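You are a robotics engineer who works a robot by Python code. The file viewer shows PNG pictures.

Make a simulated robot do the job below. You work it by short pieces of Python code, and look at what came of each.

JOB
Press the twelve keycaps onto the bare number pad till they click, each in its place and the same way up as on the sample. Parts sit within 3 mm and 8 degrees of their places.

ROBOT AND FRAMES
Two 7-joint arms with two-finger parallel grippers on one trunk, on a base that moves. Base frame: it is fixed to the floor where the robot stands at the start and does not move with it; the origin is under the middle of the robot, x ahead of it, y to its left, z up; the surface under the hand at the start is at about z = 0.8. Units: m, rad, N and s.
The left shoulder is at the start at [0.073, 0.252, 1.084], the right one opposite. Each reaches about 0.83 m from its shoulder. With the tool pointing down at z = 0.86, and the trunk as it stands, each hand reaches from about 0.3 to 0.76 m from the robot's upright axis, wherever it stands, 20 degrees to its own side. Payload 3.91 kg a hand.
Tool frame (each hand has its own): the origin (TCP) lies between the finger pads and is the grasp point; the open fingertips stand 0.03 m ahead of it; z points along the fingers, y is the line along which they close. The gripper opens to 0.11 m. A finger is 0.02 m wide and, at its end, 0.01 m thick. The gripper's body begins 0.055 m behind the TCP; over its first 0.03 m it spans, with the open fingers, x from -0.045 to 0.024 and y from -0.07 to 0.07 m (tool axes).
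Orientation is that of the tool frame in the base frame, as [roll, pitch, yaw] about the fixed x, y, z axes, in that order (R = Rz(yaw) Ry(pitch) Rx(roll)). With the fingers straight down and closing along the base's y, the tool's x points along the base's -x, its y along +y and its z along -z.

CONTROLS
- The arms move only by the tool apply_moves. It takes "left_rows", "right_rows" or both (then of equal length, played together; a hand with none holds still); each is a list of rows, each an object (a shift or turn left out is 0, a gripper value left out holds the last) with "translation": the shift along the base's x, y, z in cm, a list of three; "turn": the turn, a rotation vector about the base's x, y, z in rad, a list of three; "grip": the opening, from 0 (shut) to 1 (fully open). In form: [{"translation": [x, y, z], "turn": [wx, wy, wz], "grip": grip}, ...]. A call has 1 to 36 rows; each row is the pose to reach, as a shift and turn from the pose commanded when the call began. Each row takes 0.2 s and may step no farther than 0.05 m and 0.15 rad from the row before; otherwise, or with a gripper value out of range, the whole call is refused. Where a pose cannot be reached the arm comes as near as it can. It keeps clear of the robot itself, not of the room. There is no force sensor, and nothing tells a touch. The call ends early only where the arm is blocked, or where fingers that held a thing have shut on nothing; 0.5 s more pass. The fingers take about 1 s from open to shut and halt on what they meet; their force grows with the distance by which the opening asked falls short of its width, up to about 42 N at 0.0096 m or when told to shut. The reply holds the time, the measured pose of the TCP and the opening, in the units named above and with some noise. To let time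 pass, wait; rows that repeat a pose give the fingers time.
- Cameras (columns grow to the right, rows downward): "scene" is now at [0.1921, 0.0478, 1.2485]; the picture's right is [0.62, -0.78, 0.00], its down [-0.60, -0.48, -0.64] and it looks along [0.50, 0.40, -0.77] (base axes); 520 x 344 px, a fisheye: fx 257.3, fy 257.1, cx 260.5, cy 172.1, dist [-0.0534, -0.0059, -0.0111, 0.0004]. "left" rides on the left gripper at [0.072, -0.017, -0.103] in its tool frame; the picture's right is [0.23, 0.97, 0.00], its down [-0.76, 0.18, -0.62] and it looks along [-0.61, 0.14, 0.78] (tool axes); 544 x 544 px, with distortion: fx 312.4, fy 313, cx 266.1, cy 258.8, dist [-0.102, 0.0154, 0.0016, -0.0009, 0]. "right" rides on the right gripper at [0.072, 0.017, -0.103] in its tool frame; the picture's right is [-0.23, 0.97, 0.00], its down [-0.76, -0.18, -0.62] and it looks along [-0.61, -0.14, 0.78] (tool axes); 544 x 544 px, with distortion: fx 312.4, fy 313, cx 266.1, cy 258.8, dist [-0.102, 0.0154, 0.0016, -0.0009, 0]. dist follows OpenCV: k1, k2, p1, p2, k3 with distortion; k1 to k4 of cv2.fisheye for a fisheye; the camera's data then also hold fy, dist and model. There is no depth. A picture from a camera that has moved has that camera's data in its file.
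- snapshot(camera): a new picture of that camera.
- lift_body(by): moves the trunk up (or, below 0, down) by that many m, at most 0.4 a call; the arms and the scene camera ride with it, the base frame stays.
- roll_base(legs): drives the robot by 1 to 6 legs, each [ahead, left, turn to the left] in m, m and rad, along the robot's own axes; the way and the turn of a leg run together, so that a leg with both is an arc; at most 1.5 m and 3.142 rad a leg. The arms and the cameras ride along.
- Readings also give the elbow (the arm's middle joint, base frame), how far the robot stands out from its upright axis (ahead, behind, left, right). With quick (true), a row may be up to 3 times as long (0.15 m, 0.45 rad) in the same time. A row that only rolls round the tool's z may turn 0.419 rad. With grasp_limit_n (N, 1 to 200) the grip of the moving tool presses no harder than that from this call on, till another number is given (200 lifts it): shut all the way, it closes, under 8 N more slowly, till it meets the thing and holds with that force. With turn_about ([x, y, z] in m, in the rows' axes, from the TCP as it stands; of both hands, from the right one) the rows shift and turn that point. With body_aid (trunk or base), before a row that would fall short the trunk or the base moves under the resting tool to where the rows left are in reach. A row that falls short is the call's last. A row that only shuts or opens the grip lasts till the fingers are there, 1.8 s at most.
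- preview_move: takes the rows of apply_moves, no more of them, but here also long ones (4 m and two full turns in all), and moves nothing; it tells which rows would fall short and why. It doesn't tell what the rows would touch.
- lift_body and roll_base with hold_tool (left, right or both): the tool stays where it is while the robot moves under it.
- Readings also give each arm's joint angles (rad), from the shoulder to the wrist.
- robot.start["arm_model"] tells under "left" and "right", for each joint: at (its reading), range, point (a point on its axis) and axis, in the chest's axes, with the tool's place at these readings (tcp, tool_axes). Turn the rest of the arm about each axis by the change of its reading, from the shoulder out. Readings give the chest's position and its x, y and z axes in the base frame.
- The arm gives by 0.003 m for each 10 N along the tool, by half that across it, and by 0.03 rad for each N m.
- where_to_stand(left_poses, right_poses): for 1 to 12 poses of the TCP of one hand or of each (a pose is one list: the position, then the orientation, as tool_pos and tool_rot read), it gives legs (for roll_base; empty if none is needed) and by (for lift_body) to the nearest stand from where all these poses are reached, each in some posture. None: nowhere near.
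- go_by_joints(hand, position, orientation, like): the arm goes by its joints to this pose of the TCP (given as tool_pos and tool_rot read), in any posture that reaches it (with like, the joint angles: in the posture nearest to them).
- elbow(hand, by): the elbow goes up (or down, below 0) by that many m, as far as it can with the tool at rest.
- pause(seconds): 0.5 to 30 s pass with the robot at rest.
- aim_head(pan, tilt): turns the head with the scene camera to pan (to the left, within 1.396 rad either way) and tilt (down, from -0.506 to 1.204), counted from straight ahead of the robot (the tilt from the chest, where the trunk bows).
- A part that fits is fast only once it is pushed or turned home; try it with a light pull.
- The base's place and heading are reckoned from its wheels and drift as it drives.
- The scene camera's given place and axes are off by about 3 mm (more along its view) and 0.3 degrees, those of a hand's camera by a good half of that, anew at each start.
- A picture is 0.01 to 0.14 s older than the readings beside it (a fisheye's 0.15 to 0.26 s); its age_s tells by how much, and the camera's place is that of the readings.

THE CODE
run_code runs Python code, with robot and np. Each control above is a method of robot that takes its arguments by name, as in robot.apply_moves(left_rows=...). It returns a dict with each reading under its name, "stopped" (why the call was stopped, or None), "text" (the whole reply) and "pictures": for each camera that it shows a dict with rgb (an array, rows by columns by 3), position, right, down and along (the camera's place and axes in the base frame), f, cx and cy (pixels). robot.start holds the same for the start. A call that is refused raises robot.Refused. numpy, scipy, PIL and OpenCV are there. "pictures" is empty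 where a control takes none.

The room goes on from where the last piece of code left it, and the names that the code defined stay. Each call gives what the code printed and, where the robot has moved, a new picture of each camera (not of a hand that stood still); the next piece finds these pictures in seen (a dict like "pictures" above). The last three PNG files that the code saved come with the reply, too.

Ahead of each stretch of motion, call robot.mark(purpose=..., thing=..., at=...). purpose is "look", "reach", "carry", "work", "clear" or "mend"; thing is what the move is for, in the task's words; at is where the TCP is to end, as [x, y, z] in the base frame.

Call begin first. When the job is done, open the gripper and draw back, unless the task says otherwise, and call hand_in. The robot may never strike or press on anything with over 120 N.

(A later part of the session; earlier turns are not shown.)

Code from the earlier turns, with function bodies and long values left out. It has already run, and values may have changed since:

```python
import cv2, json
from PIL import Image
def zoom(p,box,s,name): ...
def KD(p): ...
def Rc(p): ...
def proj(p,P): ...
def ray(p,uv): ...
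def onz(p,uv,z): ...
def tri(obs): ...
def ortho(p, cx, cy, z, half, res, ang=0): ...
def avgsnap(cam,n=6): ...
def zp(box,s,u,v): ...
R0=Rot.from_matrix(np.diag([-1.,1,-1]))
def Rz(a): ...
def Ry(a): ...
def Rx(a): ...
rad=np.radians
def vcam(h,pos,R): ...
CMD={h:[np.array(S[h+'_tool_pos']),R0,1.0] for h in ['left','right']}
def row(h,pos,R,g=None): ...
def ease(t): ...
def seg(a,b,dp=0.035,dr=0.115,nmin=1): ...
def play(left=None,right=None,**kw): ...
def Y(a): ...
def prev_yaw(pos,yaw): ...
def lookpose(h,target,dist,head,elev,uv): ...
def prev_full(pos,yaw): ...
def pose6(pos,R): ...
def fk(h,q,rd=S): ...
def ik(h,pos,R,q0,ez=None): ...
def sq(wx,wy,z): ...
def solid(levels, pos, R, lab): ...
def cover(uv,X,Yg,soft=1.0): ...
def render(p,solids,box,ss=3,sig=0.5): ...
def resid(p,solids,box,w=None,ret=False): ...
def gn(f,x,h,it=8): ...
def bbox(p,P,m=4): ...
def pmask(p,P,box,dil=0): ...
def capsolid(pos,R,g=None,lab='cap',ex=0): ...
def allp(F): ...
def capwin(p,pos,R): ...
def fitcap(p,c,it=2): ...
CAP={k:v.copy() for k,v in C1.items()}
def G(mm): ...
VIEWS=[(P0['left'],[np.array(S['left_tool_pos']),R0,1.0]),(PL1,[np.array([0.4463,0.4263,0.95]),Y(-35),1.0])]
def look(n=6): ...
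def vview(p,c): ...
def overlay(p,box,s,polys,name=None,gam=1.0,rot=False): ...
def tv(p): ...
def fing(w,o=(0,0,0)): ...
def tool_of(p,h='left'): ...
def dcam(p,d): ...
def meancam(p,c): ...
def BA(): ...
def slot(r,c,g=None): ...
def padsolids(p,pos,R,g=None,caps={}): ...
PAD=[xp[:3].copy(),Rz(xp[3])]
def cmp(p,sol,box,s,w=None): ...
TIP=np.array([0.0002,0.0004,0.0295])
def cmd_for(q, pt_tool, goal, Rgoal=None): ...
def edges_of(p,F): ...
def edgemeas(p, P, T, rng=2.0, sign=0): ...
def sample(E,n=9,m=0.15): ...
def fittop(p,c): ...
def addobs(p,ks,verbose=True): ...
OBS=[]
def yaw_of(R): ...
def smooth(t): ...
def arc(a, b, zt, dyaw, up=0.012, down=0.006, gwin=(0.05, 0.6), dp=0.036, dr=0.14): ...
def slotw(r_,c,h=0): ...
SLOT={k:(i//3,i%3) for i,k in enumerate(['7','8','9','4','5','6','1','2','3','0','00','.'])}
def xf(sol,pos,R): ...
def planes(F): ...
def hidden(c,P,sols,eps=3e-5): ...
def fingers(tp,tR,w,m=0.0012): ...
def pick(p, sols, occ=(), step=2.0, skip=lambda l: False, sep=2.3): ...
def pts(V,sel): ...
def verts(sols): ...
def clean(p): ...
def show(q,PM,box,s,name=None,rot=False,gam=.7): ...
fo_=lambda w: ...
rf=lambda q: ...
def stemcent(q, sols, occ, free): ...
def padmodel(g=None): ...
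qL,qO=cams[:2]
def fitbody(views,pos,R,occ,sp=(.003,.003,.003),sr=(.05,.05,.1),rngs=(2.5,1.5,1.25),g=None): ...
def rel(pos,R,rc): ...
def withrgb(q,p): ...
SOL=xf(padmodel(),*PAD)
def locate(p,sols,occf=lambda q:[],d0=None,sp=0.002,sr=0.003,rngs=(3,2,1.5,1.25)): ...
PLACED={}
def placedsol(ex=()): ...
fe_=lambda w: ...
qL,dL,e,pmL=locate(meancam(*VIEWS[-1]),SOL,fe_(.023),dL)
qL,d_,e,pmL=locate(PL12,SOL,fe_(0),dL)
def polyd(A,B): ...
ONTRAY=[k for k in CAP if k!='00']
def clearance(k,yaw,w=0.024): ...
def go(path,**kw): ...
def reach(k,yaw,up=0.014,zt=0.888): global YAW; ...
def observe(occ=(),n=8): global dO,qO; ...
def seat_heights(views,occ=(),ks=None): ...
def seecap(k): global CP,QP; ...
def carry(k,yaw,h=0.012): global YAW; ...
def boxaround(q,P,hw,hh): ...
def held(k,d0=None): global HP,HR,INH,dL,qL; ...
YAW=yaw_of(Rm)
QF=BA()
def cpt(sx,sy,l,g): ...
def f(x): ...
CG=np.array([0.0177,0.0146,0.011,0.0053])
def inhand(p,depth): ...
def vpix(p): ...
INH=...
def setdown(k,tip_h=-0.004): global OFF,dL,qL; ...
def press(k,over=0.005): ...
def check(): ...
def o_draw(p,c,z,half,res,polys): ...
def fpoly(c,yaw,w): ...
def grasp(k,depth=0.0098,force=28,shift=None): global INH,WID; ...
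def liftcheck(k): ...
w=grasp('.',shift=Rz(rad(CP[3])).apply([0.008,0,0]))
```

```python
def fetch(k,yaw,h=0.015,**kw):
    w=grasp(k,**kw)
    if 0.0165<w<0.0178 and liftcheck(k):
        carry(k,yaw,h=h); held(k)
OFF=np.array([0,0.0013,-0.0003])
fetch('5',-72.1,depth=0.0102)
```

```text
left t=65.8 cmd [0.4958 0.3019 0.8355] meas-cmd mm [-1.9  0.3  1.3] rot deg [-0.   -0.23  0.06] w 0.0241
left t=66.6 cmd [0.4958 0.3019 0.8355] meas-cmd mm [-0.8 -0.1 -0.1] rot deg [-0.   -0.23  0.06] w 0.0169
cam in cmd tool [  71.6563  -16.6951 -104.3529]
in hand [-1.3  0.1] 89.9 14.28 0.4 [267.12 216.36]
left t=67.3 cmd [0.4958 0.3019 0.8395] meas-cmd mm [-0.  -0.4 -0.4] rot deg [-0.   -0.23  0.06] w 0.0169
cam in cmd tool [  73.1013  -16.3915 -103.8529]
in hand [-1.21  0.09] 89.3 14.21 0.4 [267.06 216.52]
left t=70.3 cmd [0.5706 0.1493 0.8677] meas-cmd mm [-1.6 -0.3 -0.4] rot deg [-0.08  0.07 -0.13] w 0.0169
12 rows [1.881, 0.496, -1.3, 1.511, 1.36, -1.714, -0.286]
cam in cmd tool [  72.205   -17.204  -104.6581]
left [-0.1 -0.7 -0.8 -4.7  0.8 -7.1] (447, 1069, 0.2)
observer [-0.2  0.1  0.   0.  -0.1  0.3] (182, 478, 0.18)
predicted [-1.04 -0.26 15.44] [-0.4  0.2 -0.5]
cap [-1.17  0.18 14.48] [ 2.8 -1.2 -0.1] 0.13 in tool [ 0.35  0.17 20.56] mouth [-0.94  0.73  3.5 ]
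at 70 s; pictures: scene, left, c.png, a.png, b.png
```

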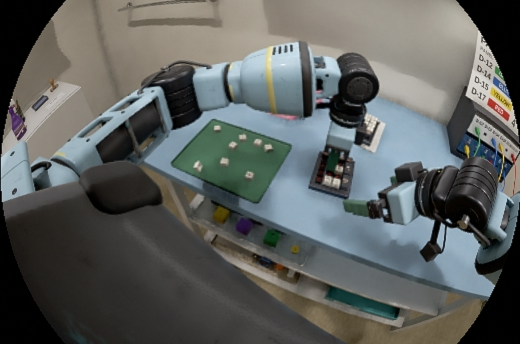

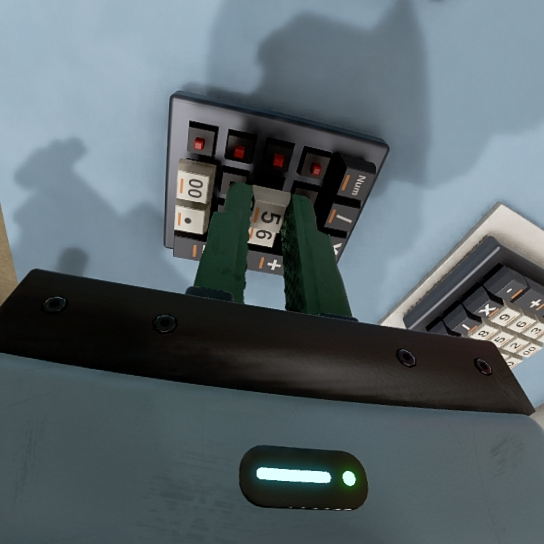

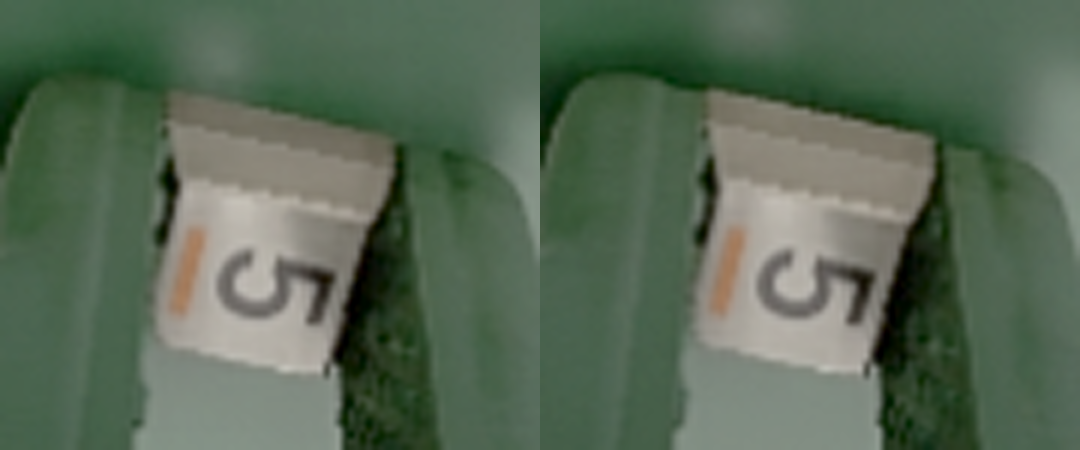

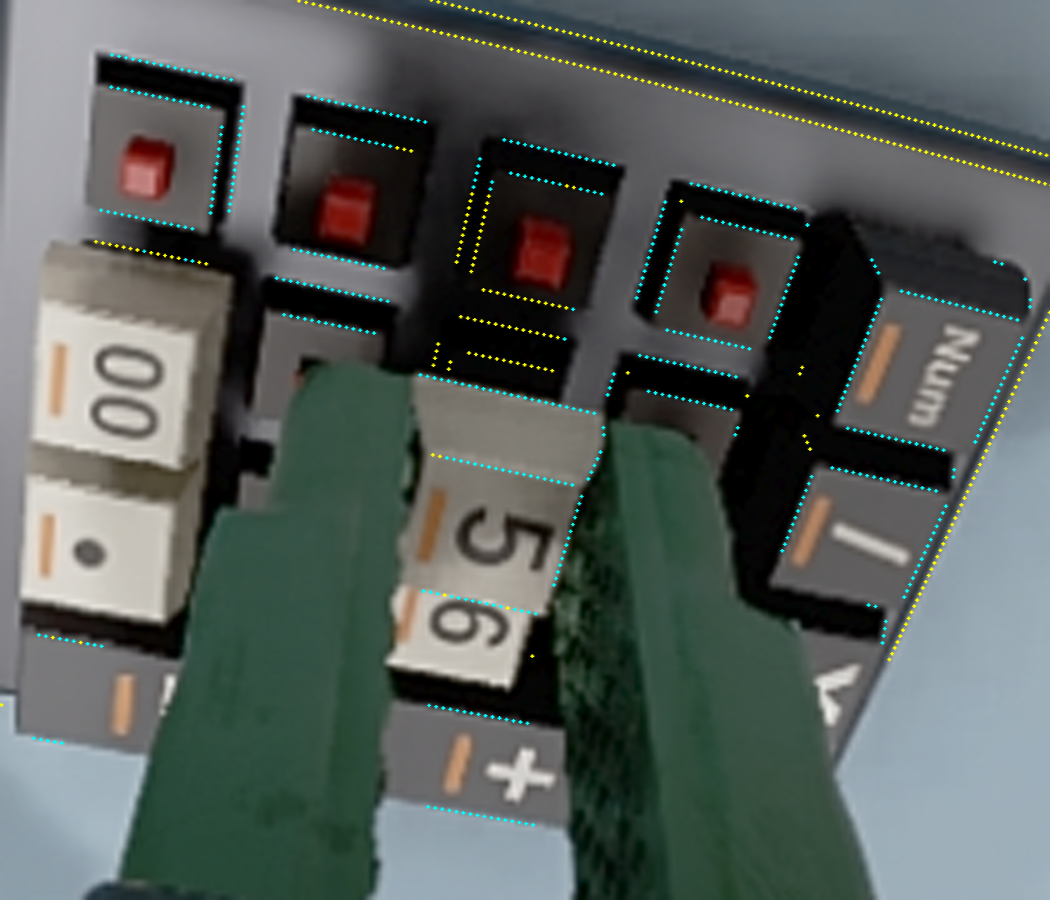

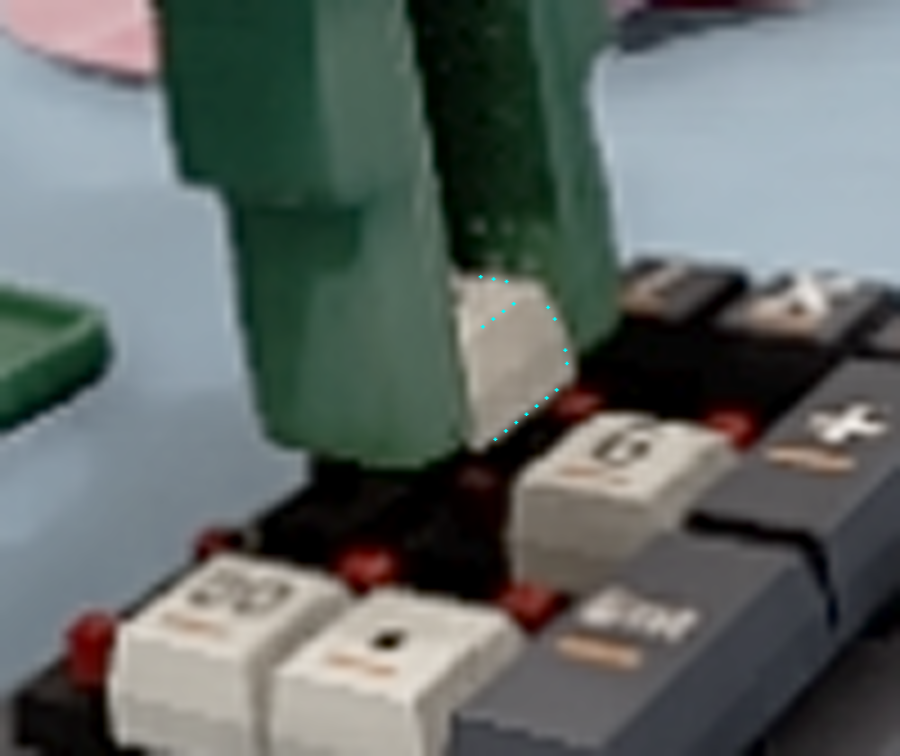

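```python
TRAY=np.array([[0.586,0.2697],[0.539,0.494],[0.3607,0.455],[0.408,0.231]])
def rimgap(P):
    out=[]
    for i in range(4):
        e=TRAY[i]-TRAY[i-1]; n=np.array([-e[1],e[0]])/np.linalg.norm(e); out.append(((P[:,:2]-TRAY[i])@n).min())
    return round(min(out)*1e3,1)
for k in ONTRAY: print(k,[rimgap(np.vstack(fpoly(CAP[k],CAP[k][3]-a,.024))) for a in(90,0)])
SEATED=['00','6','.']
_locate=locate
def locate(p,sols,occf=lambda q:[],d0=None,**kw):
    return _locate(p,sols+[capsolid(slotw(*SLOT[k],.0061),PAD[1],lab='w') for k in SEATED],occf,d0,**kw)
def placedsol(ex=None):
    if ex is None: return [capsolid(v[0],v[1],CG+[.001,.001,0,0]) for k,v in PLACED.items() if k not in SEATED]
    return [capsolid(v[0],v[1],CG+[.001,.001,0,0]) for k,v in PLACED.items() if k not in ex]
if setdown('5',-0.004):
    press('5')
    reach('4',CAP['4'][3]-90)
    check(); seecap('4')
```

```text
7 [np.float64(8.9), np.float64(7.0)]
3 [np.float64(6.6), np.float64(18.4)]
4 [np.float64(11.0), np.float64(11.0)]
2 [np.float64(52.8), np.float64(42.5)]
1 [np.float64(45.3), np.float64(37.3)]
8 [np.float64(18.9), np.float64(29.2)]
9 [np.float64(7.2), np.float64(9.0)]
OFF [ 0.9113  1.8755 -0.7419]
left t=71.2 cmd [0.5717 0.1495 0.8582] meas-cmd mm [-0.8 -0.9 -0.8] rot deg [ 0.03  0.1  -0.13] w 0.0169
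left t=72.7 cmd [0.5717 0.1495 0.8677] meas-cmd mm [-1.3 -1.7 -1.2] rot deg [-0.08  0.07 -0.13] w 0.0227
cam in cmd tool [  71.9884  -17.1392 -102.3   ]
observer [ 0.3  0.2 -0.1 -0.5  0.2  0.1] (222, 517, 0.17)
5 [-0.01  0.06  0.97] [-0.6  1.1  1.3] 0.25
tip (array([ 0.42, -0.47,  3.9 ]), array([ -0.6,  -0.1, -90.5])) (605, 1224, 0.18)
left t=74.7 cmd [0.5705 0.1496 0.8588] meas-cmd mm [ 0.6 -0.8  5.9] rot deg [-0.16 -0.07 -0.13] w 0.0
clearance (np.float64(2.3), '3')
left t=78.9 cmd [0.5445 0.3041 0.8541] meas-cmd mm [-1.2 -0.7  0.4] rot deg [-0.05 -0.08 -0.14] w 0.024
19 rows [1.703, 0.855, -1.11, 1.67, 1.321, -1.735, 1.721]
observer [-0.  -0.3 -0.   0.5 -0.1 -0.1] (247, 540, 0.11)
00 [-0.   -0.01  0.08] [ 0.  -0.1  0. ] 0.14
6 [ 0.01 -0.01  0.12] [-0.  -0.1  0. ] 0.12
. [ 0.02 -0.03  0.17] [-0.  -0.1  0.1] 0.17
5 [ 0.01 -0.02  1.14] [ 0. -0.  0.] 0.14
cam in cmd tool [  73.5771  -16.8756 -103.5166]
4:d0.46 a3.5 w14.97 e0.35 | 1:d0.41 a-1.5 w15.31 e0.15 | 8:d0.10 a-0.9 w14.86 e0.30
z 0.8154526025206975 rms 0.7037094418009897 last d [ 0.6  0.5  0.2  0.2 -3.7 -2.3]
tip-cap mm [ 0.5 -0.   9.9] [  0.5446   0.3038   0.8155 150.3413] 15.05 0.33 dyaw 3.93
at 79 s; pictures: scene, left, b.png, a.png
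```

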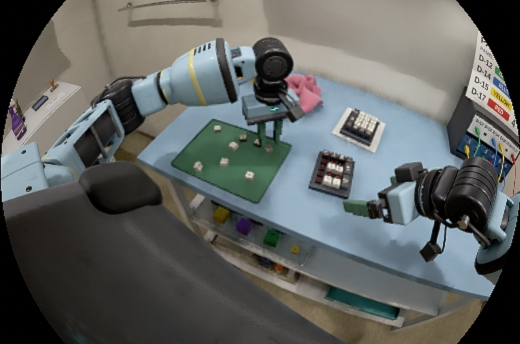

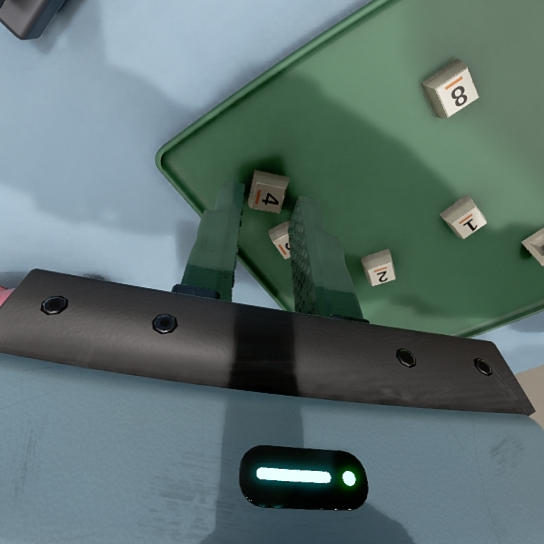

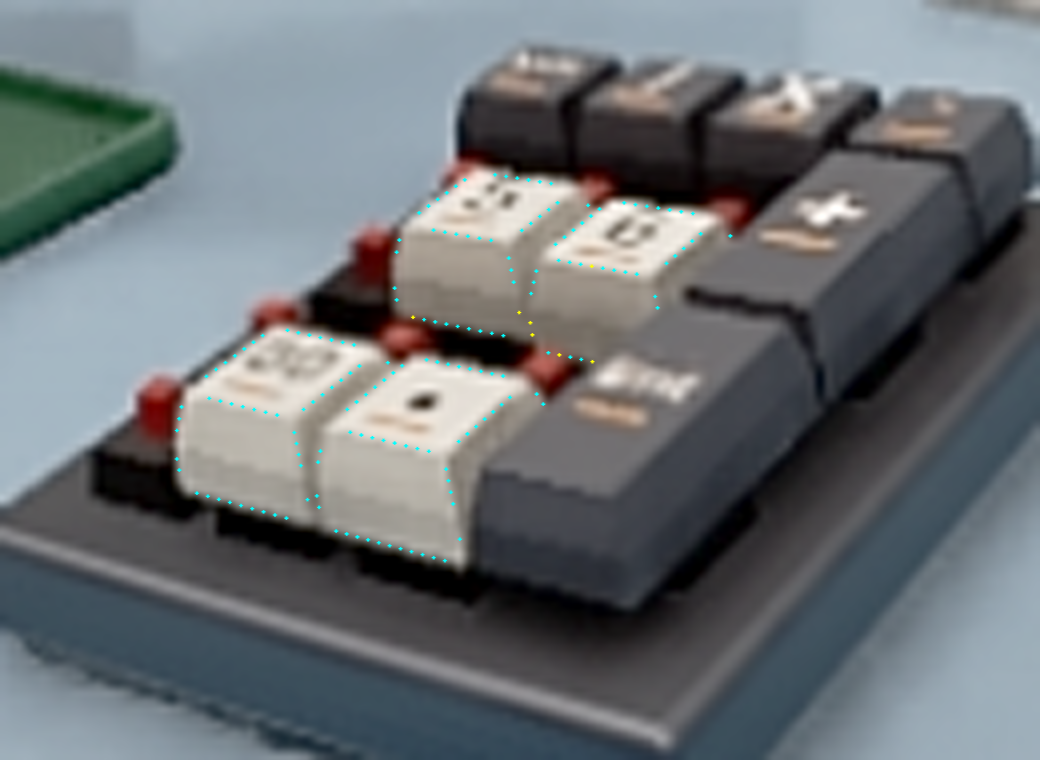

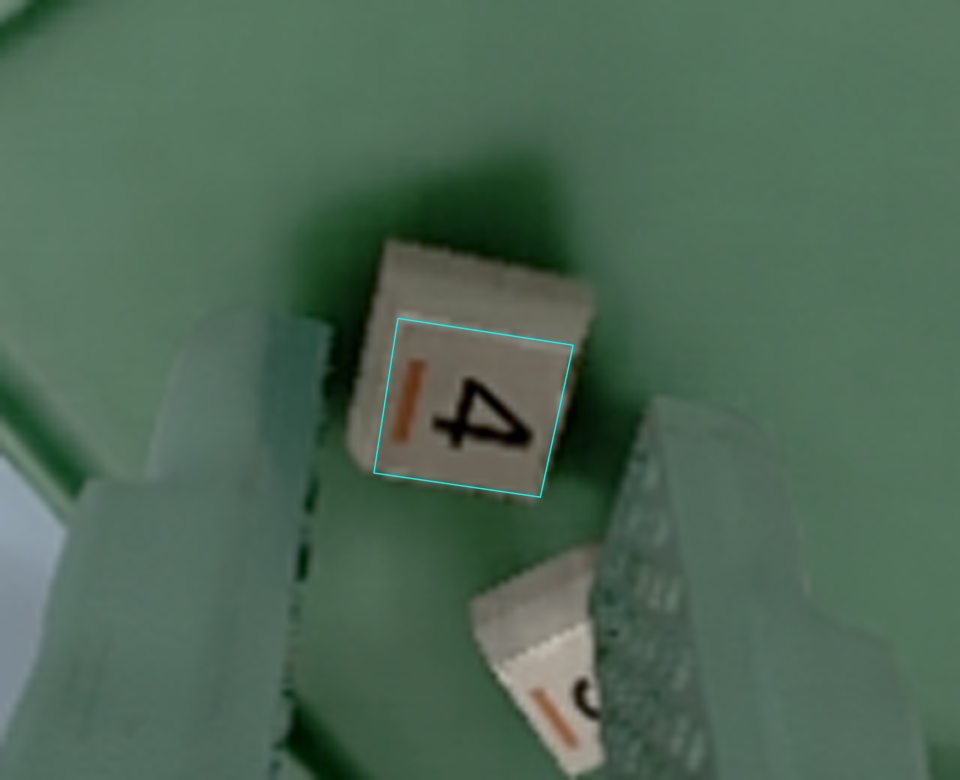

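```python
OBS.pop(); BA()
ZT=0.8446
def seecap(k,new=True):
    global QP,CP
    if new: look(6)
    q=vview(*VIEWS[-1]); tp,tR=tool_of(q); c=CAP[k].copy()
    QP=dcam(q,np.r_[0,0,(c[2]+CMD['left'][0][2]-ZT)-(tp+tR.apply(TIP))[2],0,0,0]); tp,tR=tool_of(QP)
    c1,e1=fitcap(QP,c); c2,w,e=fittop(QP,c1); print(c1,e1,c2,w,e)
    CP=(c1+c2)/2 if abs(c2[3]-c[3])<1.5 else c1
    CP[3]=np.median([c[3],c1[3],c2[3]]) if abs(c1[3]-c[3])<2 else c[3]
    print('tip-cap mm',((tp+tR.apply(TIP)-CP[:3])*1e3).round(1),'dyaw',round((CP[3]-yaw_of(tR)+45)%90-45,2))
    overlay(QP,(190,130,350,260),6,[P for P,l in capsolid(CP[:3],Rz(rad(CP[3])))],'a.png',gam=.7)
seecap('4',False)
OFF=np.array([0.0007,0.0019,-0.0005])
if np.linalg.norm(CP[:2]-CAP['4'][:2])<0.002: fetch('4',-72.1,depth=0.0097)
```

```text
z 0.8155834019500277 rms 0.6943196703598329 last d [ 0.2 -0.  -1.  -2.4  2.4 -0.4]
[  0.5438   0.3039   0.8156 147.3571] 7.082927572184447 [  0.5434   0.304    0.8156 150.328 ] 14.976419595980285 0.35725374328646503
tip-cap mm [0.2 0.2 9.5] dyaw 0.63
left t=80.0 cmd [0.5443 0.3039 0.8349] meas-cmd mm [ 0.6 -0.3  0.7] rot deg [-0.11 -0.17 -0.14] w 0.024
left t=80.8 cmd [0.5443 0.3039 0.8349] meas-cmd mm [ 0.5 -0.1  1. ] rot deg [-0.03 -0.16  0.26] w 0.0172
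cam in cmd tool [  72.0288  -18.3553 -104.4   ]
in hand [-0.75  0.37] 90.1 14.35 0.44 [267.41 217.5 ]
left t=81.5 cmd [0.5443 0.3039 0.8389] meas-cmd mm [-0.1  0.2  0.3] rot deg [-0.07  0.    0.21] w 0.017
cam in cmd tool [  71.9296  -16.1371 -103.1   ]
in hand [-0.73  0.34] 89.9 14.4 0.43 [267.34 217.51]
left t=85.8 cmd [0.5654 0.168  0.868 ] meas-cmd mm [-0.7 -0.   0.5] rot deg [-0.12 -0.    0.1 ] w 0.017
19 rows [1.869, 0.548, -1.288, 1.553, 1.36, -1.717, -0.297]
cam in cmd tool [  70.8293  -17.5932 -103.9581]
left [ 0.5  0.1 -0.4 -5.5  1.2 -3.5] (276, 774, 0.23)
observer [ 0.   0.2 -0.  -0.2  0.2  0.2] (239, 535, 0.18)
predicted [ 0.82 -0.1  15.13] [-0.4  0.2 -0.2]
cap [ 0.73  0.65 15.36] [ 3.2 -0.5 -0.1] 0.13 in tool [ 0.65  0.2  19.86] mouth [0.82 1.25 4.38]
at 86 s; pictures: scene, left, c.png, a.png, b.png
```

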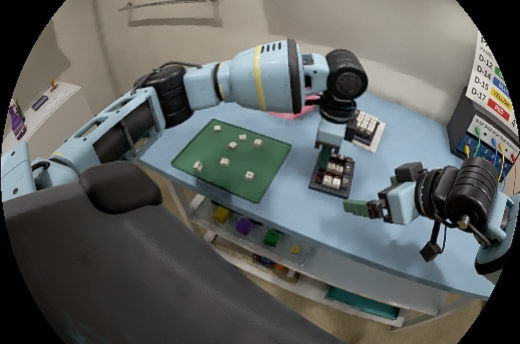

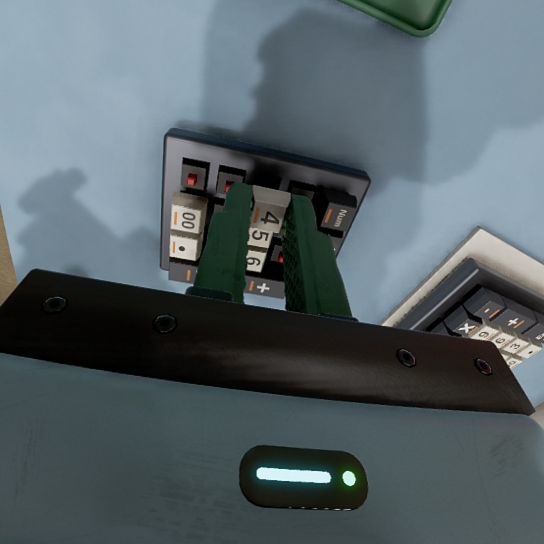

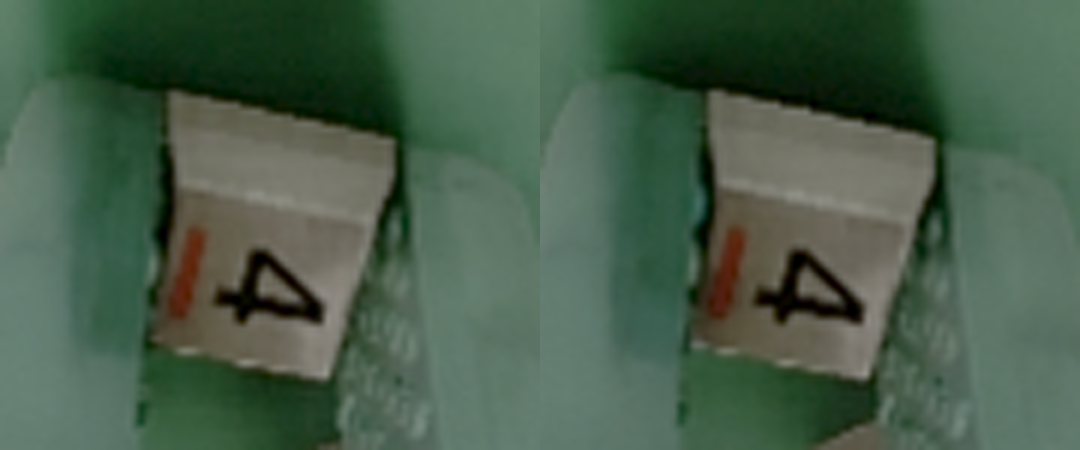

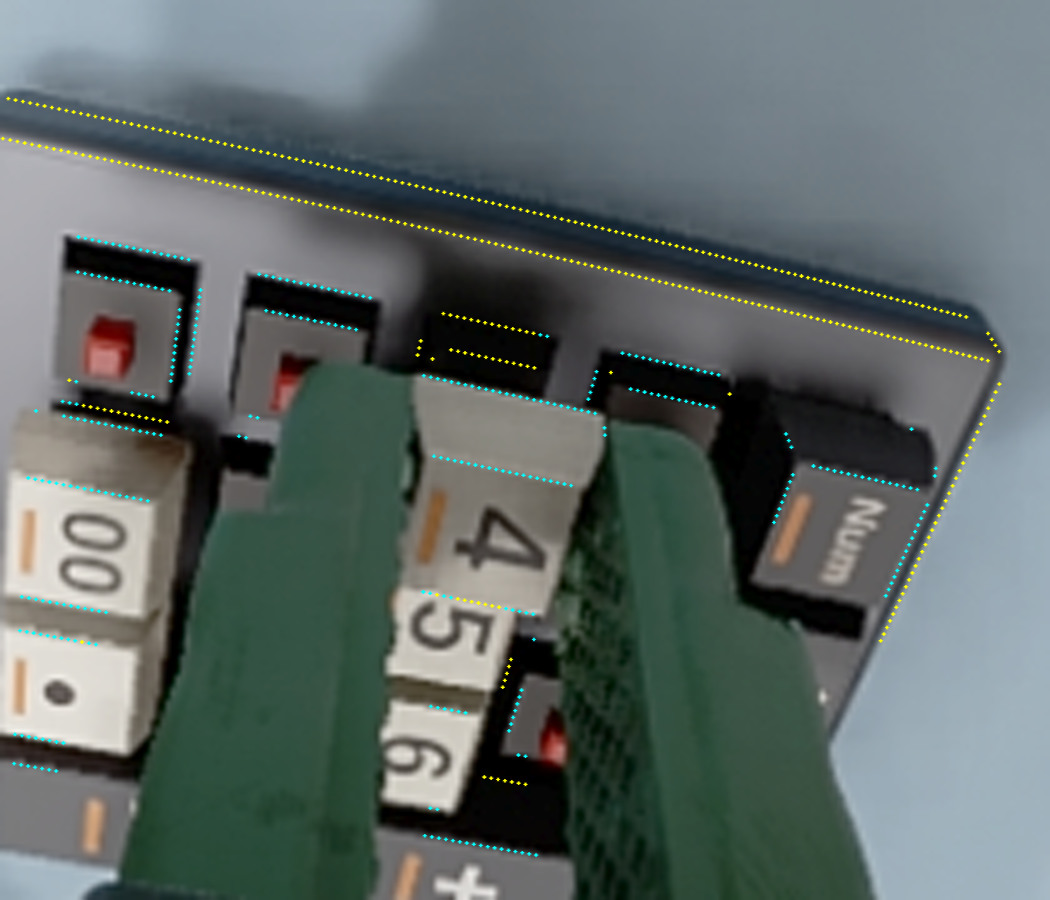

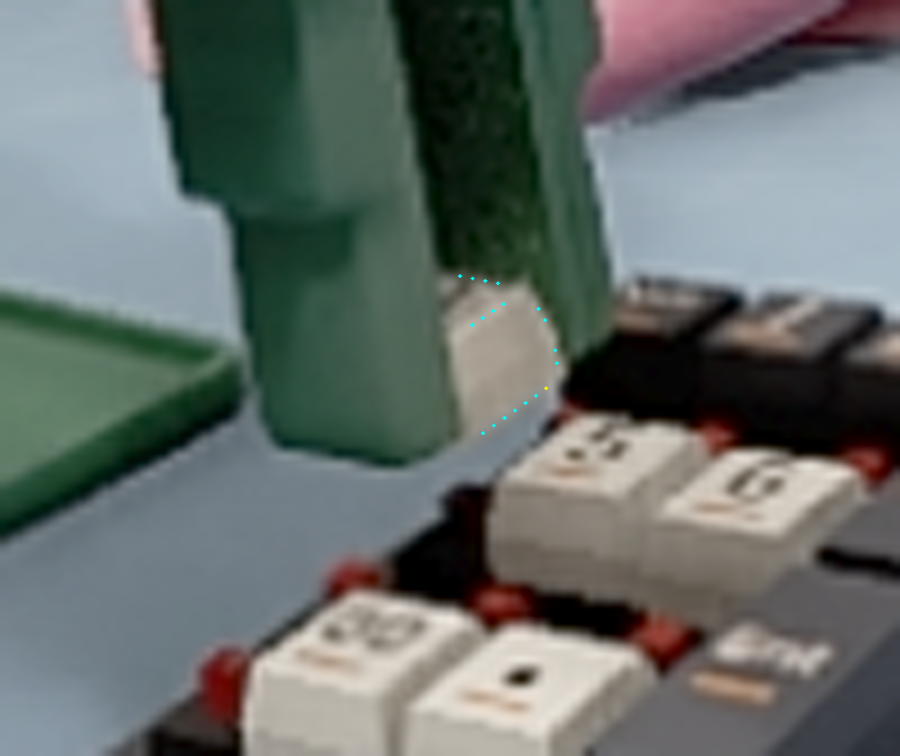

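```python
def press(k,over=0.0085,close=True):
    pos,Rn=cmd_for(qL,TIP,slotw(*SLOT[k],0.006-over)+[-0.0011,0,0]); cp=CMD['left'][0]
    robot.mark(purpose='work',thing='keycap '+k,at=list(pos))
    r=go([[cp,Rn,0]]+[[cp+(pos-cp)*s_,Rn,0] for s_ in(.28,.52,.78,1)])
    return cp,pos
if setdown('4',-0.0037):
    top,bot=press('4')
    sh=slotw(1,1)-slotw(1,0)+[0.0005,0.0003,0]; Rn=CMD['left'][1]
    robot.mark(purpose='work',thing='keycap 5',at=list(bot+sh))
    r=go([[p_,Rn,0] for p_ in[(top+bot)/2,top+[0,0,.001],top+sh*.5+[0,0,.004],top+sh+[0,0,.001]]+[top+sh+(bot-top)*s_ for s_ in(.25,.5,.78,1)]])
    look(6); qL,d_,e,pmL=locate(VIEWS[-1][0],SOL,fe_(0),dL); tp,tR=tool_of(qL); print('tip',rel(tp+tR.apply(TIP),tR*R0.inv(),(1,1)),e)
    observe(fingers(tp,tR,0)); pm=seat_heights([qO],fingers(tp,tR,0,m=.0003),['5']); pm2=seat_heights([qL],fingers(tp,tR,0,m=.0003),['4'])
    show(qL,pm2[0],(170,110,380,290),5,'a.png'); show(qO,pm[0],(200,125,330,220),8,'b.png',True)
```

```text
OFF [-0.1159  1.7424 -0.6226]
left t=86.6 cmd [0.5649 0.1672 0.8586] meas-cmd mm [-0.9 -1.   0.1] rot deg [-0.06  0.01  0.22] w 0.017
left t=88.0 cmd [0.5649 0.1672 0.8678] meas-cmd mm [-0.7  1.3  0.1] rot deg [-0.12 -0.    0.22] w 0.0229
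cam in cmd tool [  74.3188  -17.2063 -102.3807]
observer [-0.  -0.   0.  -0.  -0.2  0.2] (238, 532, 0.15)
4 [-0.05 -0.02  1.26] [2.6 1.2 0.5] 0.17
tip (array([0.12, 1.36, 4.69]), array([ -0.2,  -0.3, -90. ])) (267, 751, 0.19)
left t=90.1 cmd [0.5641 0.1658 0.8546] meas-cmd mm [-0.4  1.4  8.5] rot deg [-0.06 -0.54  0.39] w 0.0
left t=92.0 cmd [0.5705 0.148  0.8546] meas-cmd mm [0.3 0.6 8.5] rot deg [-0.15 -0.45  0.39] w 0.0
cam in cmd tool [  72.0753  -17.8844 -110.5754]
tip (array([-0.41, -0.66,  0.4 ]), array([ -0.2,  -0.6, -90.1])) (573, 1126, 0.17)
observer [-0.7  0.2  0.4 -0.1 -0.4  0.6] (224, 516, 0.17)
5 [ 0.01 -0.01 -0.24] [-0. -0.  0.] 0.13
4 [-0.06  0.09 -0.45] [-0.   0.4  0.2] 0.27
at 92 s; pictures: scene, left, a.png, b.png
```

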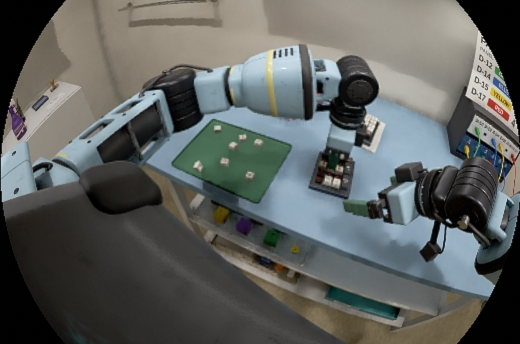

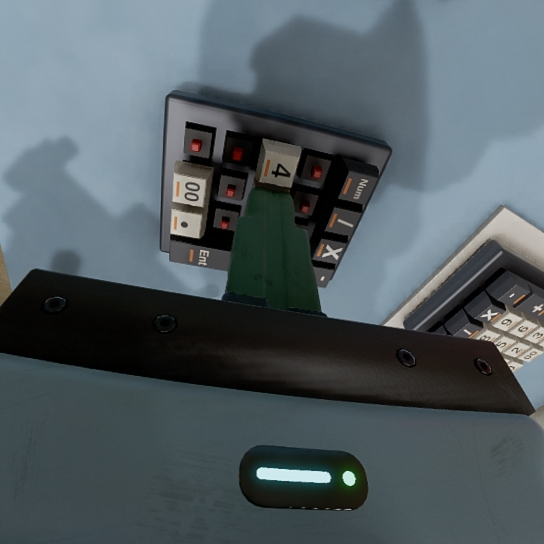

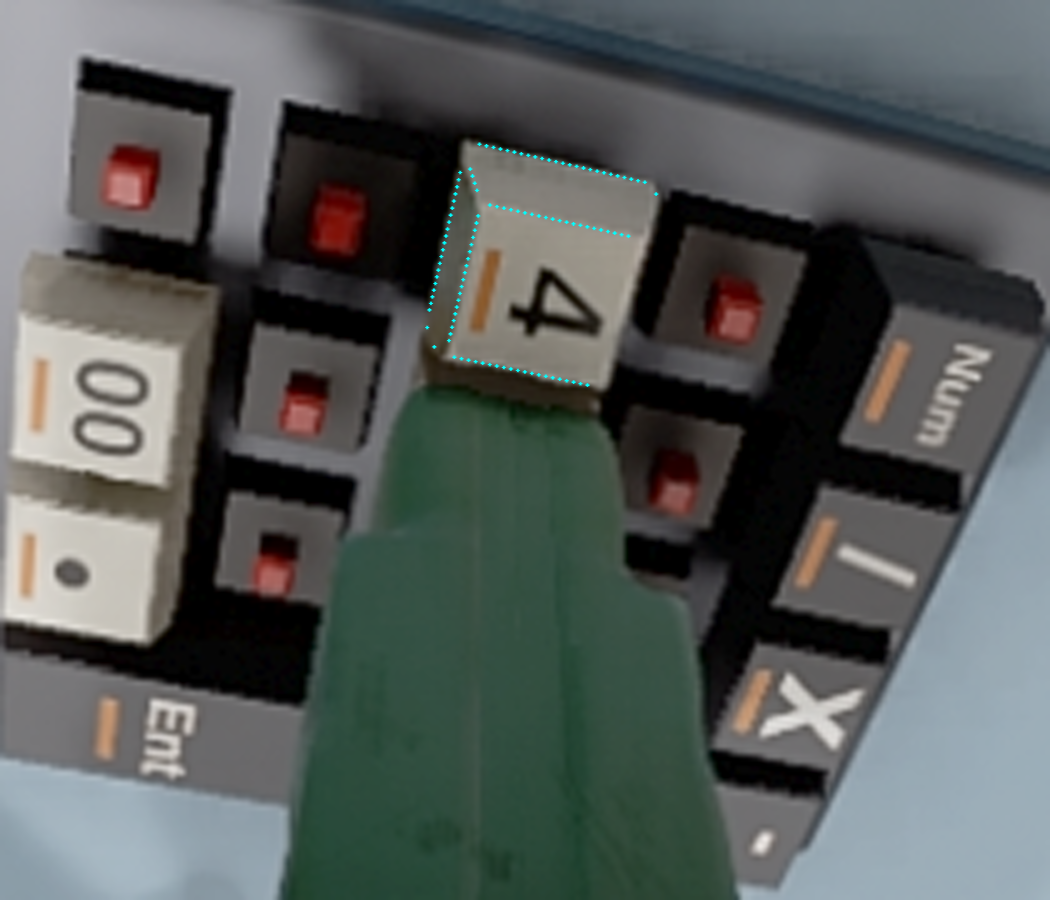

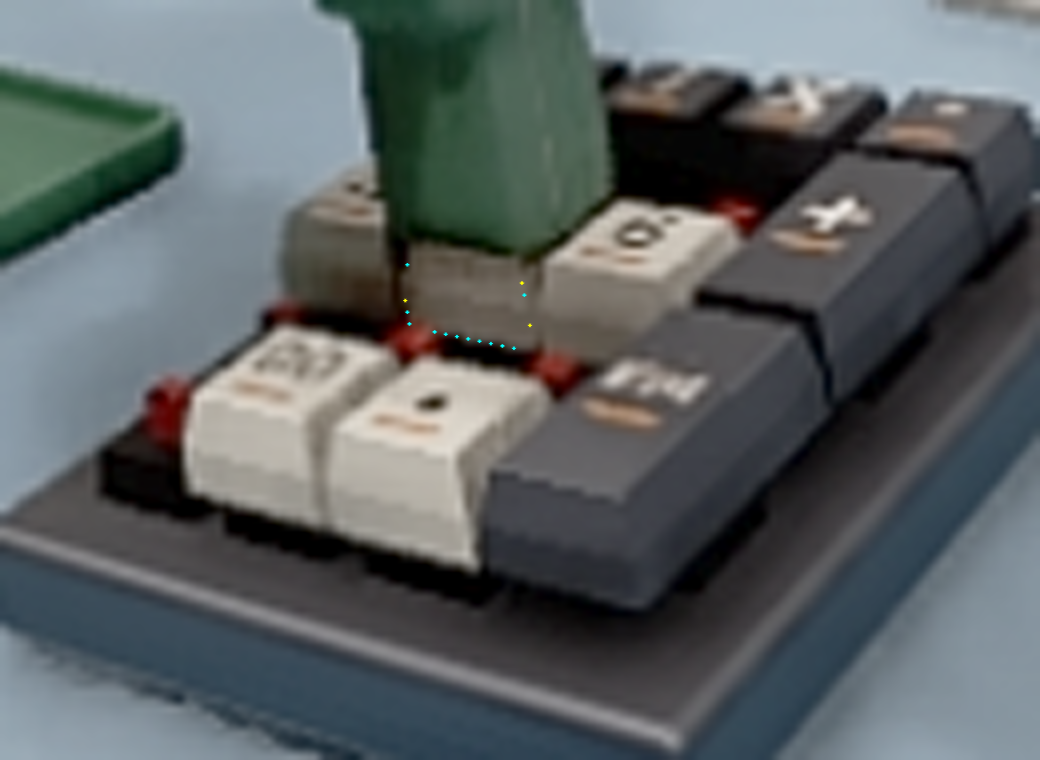

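```python
SEATED+=['5']; PLACED['4']=(slotw(1,0,.006),PAD[1]); OFF=np.array([0.001,0.0012,-0.0003])
Rn=CMD['left'][1]; tipg=slotw(1,0,.006)+PAD[1].apply([0,.014,0])
hov=tipg+[0,0,.003]-Rn.apply(TIP)+OFF
robot.mark(purpose='reach',thing='keycap 4',at=list(hov-[0,0,.012]))
cp=CMD['left'][0]; up=cp+[0,0,.014]
go([[cp+[0,0,.007],Rn,0],[up,Rn,0],[up+(hov-up)*.3+[0,0,.003],Rn,G(23)],[up+(hov-up)*.75+[0,0,.003],Rn,G(23)],[hov,Rn,G(23)]])
look(6); qL,dL,e,pmL=locate(meancam(*VIEWS[-1]),SOL,fe_(.023),np.r_[-OFF*.8,0,0,0]); tp,tR=tool_of(qL); print('tip',rel(tp+tR.apply(TIP),tR*R0.inv(),(1,0)),e)
observe(fingers(tp,tR,.023)); pm=seat_heights([qL,qO],fingers(tp,tR,.023,m=.0003),['4','5'])
show(qL,[pmL]+pm[0],(170,130,380,310),5,'a.png'); show(qO,pm[1],(230,125,360,240),8,'b.png',True)
```

```text
left t=93.3 cmd [0.5614 0.1803 0.8656] meas-cmd mm [-0.9 -0.8 -0. ] rot deg [ 0.01 -0.21  0.33] w 0.023
cam in cmd tool [  72.4465  -19.6938 -103.1581]
tip (array([-0.28, 12.8 ,  3.16]), array([  0. ,  -0.2, -90. ])) (139, 581, 0.14)
observer [ 0.7 -0.1 -0.5  0.2  0.2 -0.2] (259, 550, 0.14)
4 [-0.07 -0.11 -0.01] [ 1.3 -1.5  1.7] 0.12
5 [-0.18 -0.1   0.14] [ 0.9 -0.7  1.6] 0.09
at 93 s; pictures: scene, left, a.png, b.png
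```

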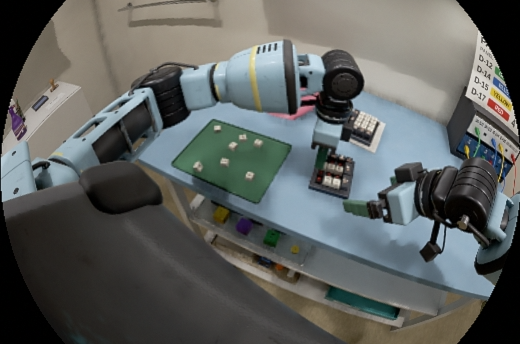

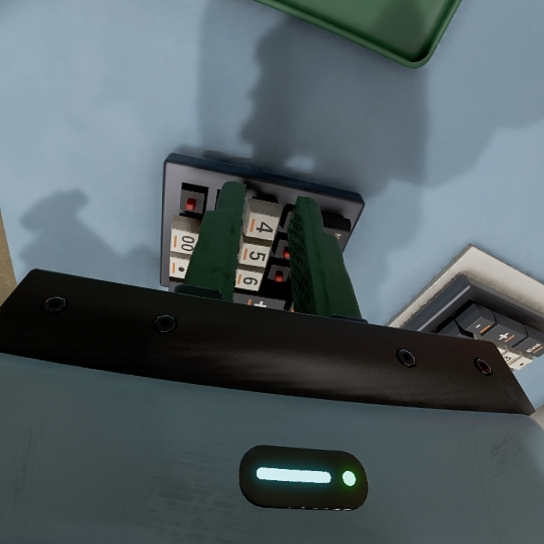

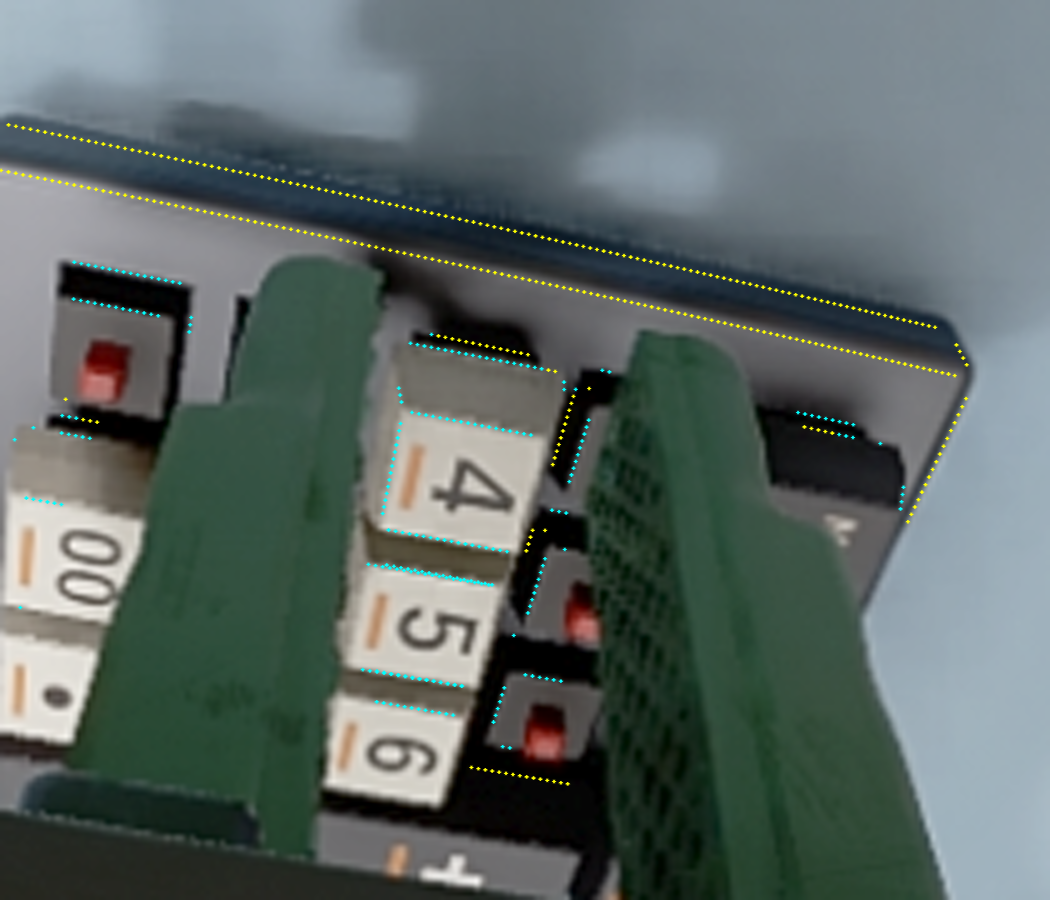

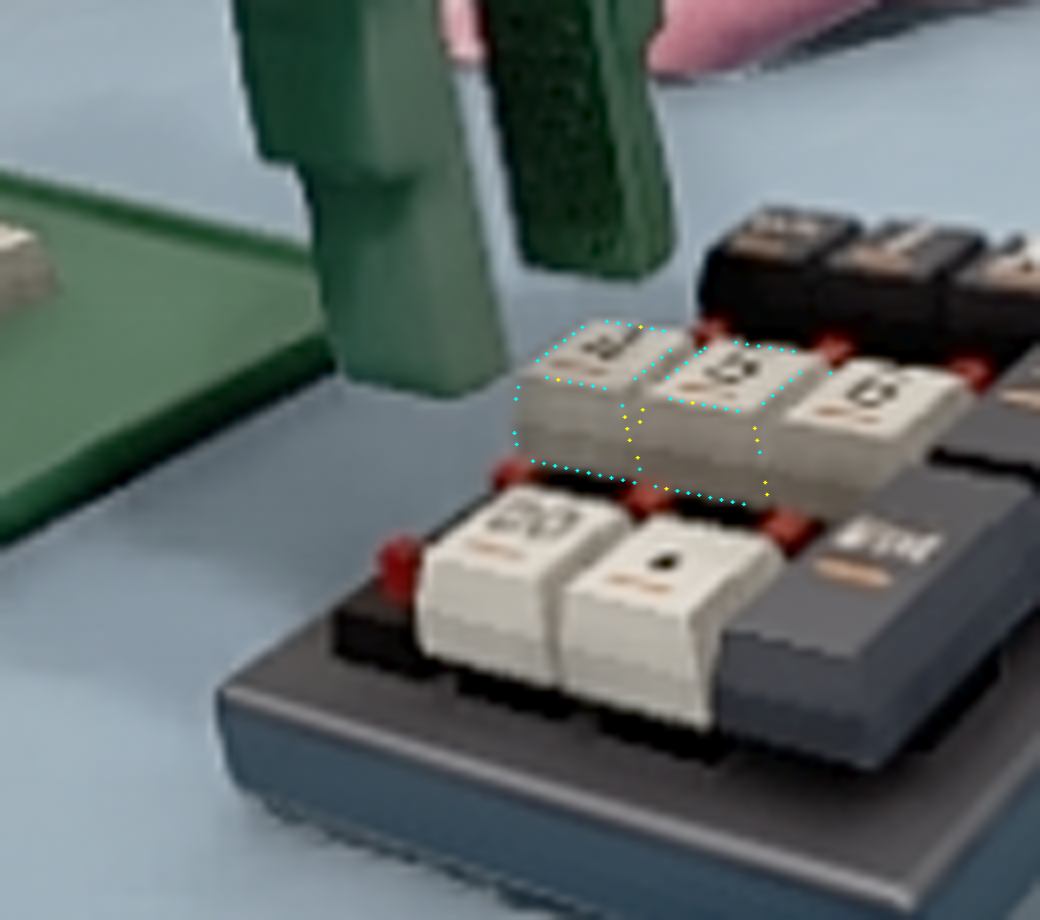

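```python
pos,Rn=cmd_for(qL,TIP,tipg-[0,0,.0093]); cp=CMD['left'][0]
robot.mark(purpose='reach',thing='keycap 4',at=list(pos))
go([[np.r_[pos[:2],cp[2]+(pos[2]-cp[2])*s_],Rn,G(23)] for s_ in(.3,.7,1)])
r=go([[pos,Rn,G(8)]],grasp_limit_n=28)
A1=look(6); B1=avgsnap('right',8)
robot.mark(purpose='work',thing='keycap 4',at=list(pos+[0,0,.0018]))
r=go([[pos+[0,0,z],Rn,G(8)] for z in(.0009,.0018)])
A2=look(6); B2=avgsnap('right',8)
def shift(a,b,box):
    x0,y0,x1,y1=box; A=cv2.cvtColor(a['rgb'],cv2.COLOR_RGB2GRAY).astype(np.float32);B=cv2.cvtColor(b['rgb'],cv2.COLOR_RGB2GRAY).astype(np.float32)
    W=np.array([[1,0,x0],[0,1,y0]],np.float32)
    cc,W=cv2.findTransformECC(A[y0:y1,x0:x1].copy(),B,W,cv2.MOTION_TRANSLATION,(3,100,1e-5),None,3); return (W[:,2]-[x0,y0]).round(2),round(cc,3)
print('left: cap4',shift(A1,A2,(252,222,280,256)),'pad near',shift(A1,A2,(160,165,200,260)),'tray',shift(A1,A2,(370,20,470,90)))
print('obs: cap4',shift(B1,B2,boxaround(qO,slotw(1,0,.004),7,6)),'cap5',shift(B1,B2,boxaround(qO,slotw(1,1,.004),8,7)),'Num',shift(B1,B2,boxaround(qO,slotw(-1,0,.005),7,7)),'Ent',shift(B1,B2,boxaround(qO,slotw(2.5,3,.004),12,10)),'sample',shift(B1,B2,(90,195,135,245)))
Image.fromarray(np.hstack([overlay(a,(170,150,350,300),4,[],gam=.7) for a in(A1,A2)])).save('a.png')
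Image.fromarray(np.hstack([overlay(a,(240,135,340,235),7,[],gam=.7,rot=True) for a in(B1,B2)])).save('b.png')
```

```text
left t=94.2 cmd [0.5613 0.1815 0.8532] meas-cmd mm [-2.6 -0.6 -0.3] rot deg [ 0.08 -0.07  0.33] w 0.023
left t=95.0 cmd [0.5613 0.1815 0.8532] meas-cmd mm [-2.8 -0.6 -0.2] rot deg [ 0.08 -0.07  0.33] w 0.0169
cam in cmd tool [  72.3691  -17.9264 -102.8178]
left t=95.5 cmd [0.5613 0.1815 0.855 ] meas-cmd mm [-2.8 -0.6 -2. ] rot deg [ 0.08 -0.07  0.33] w 0.0169
cam in cmd tool [  72.3691  -17.9264 -101.0178]
left: cap4 (array([-0.  , -0.07]), 0.998) pad near (array([ 0.01, -0.03]), 0.999) tray (array([0.03, 0.05]), 1.0)
obs: cap4 (array([ 0.03, -0.15]), 0.97) cap5 (array([ 0.09, -0.01]), 0.98) Num (array([0.03, 0.07]), 0.999) Ent (array([-0.04,  0.12]), 0.997) sample (array([-0.02,  0.12]), 0.999)
at 96 s; pictures: scene, left, a.png, b.png
```

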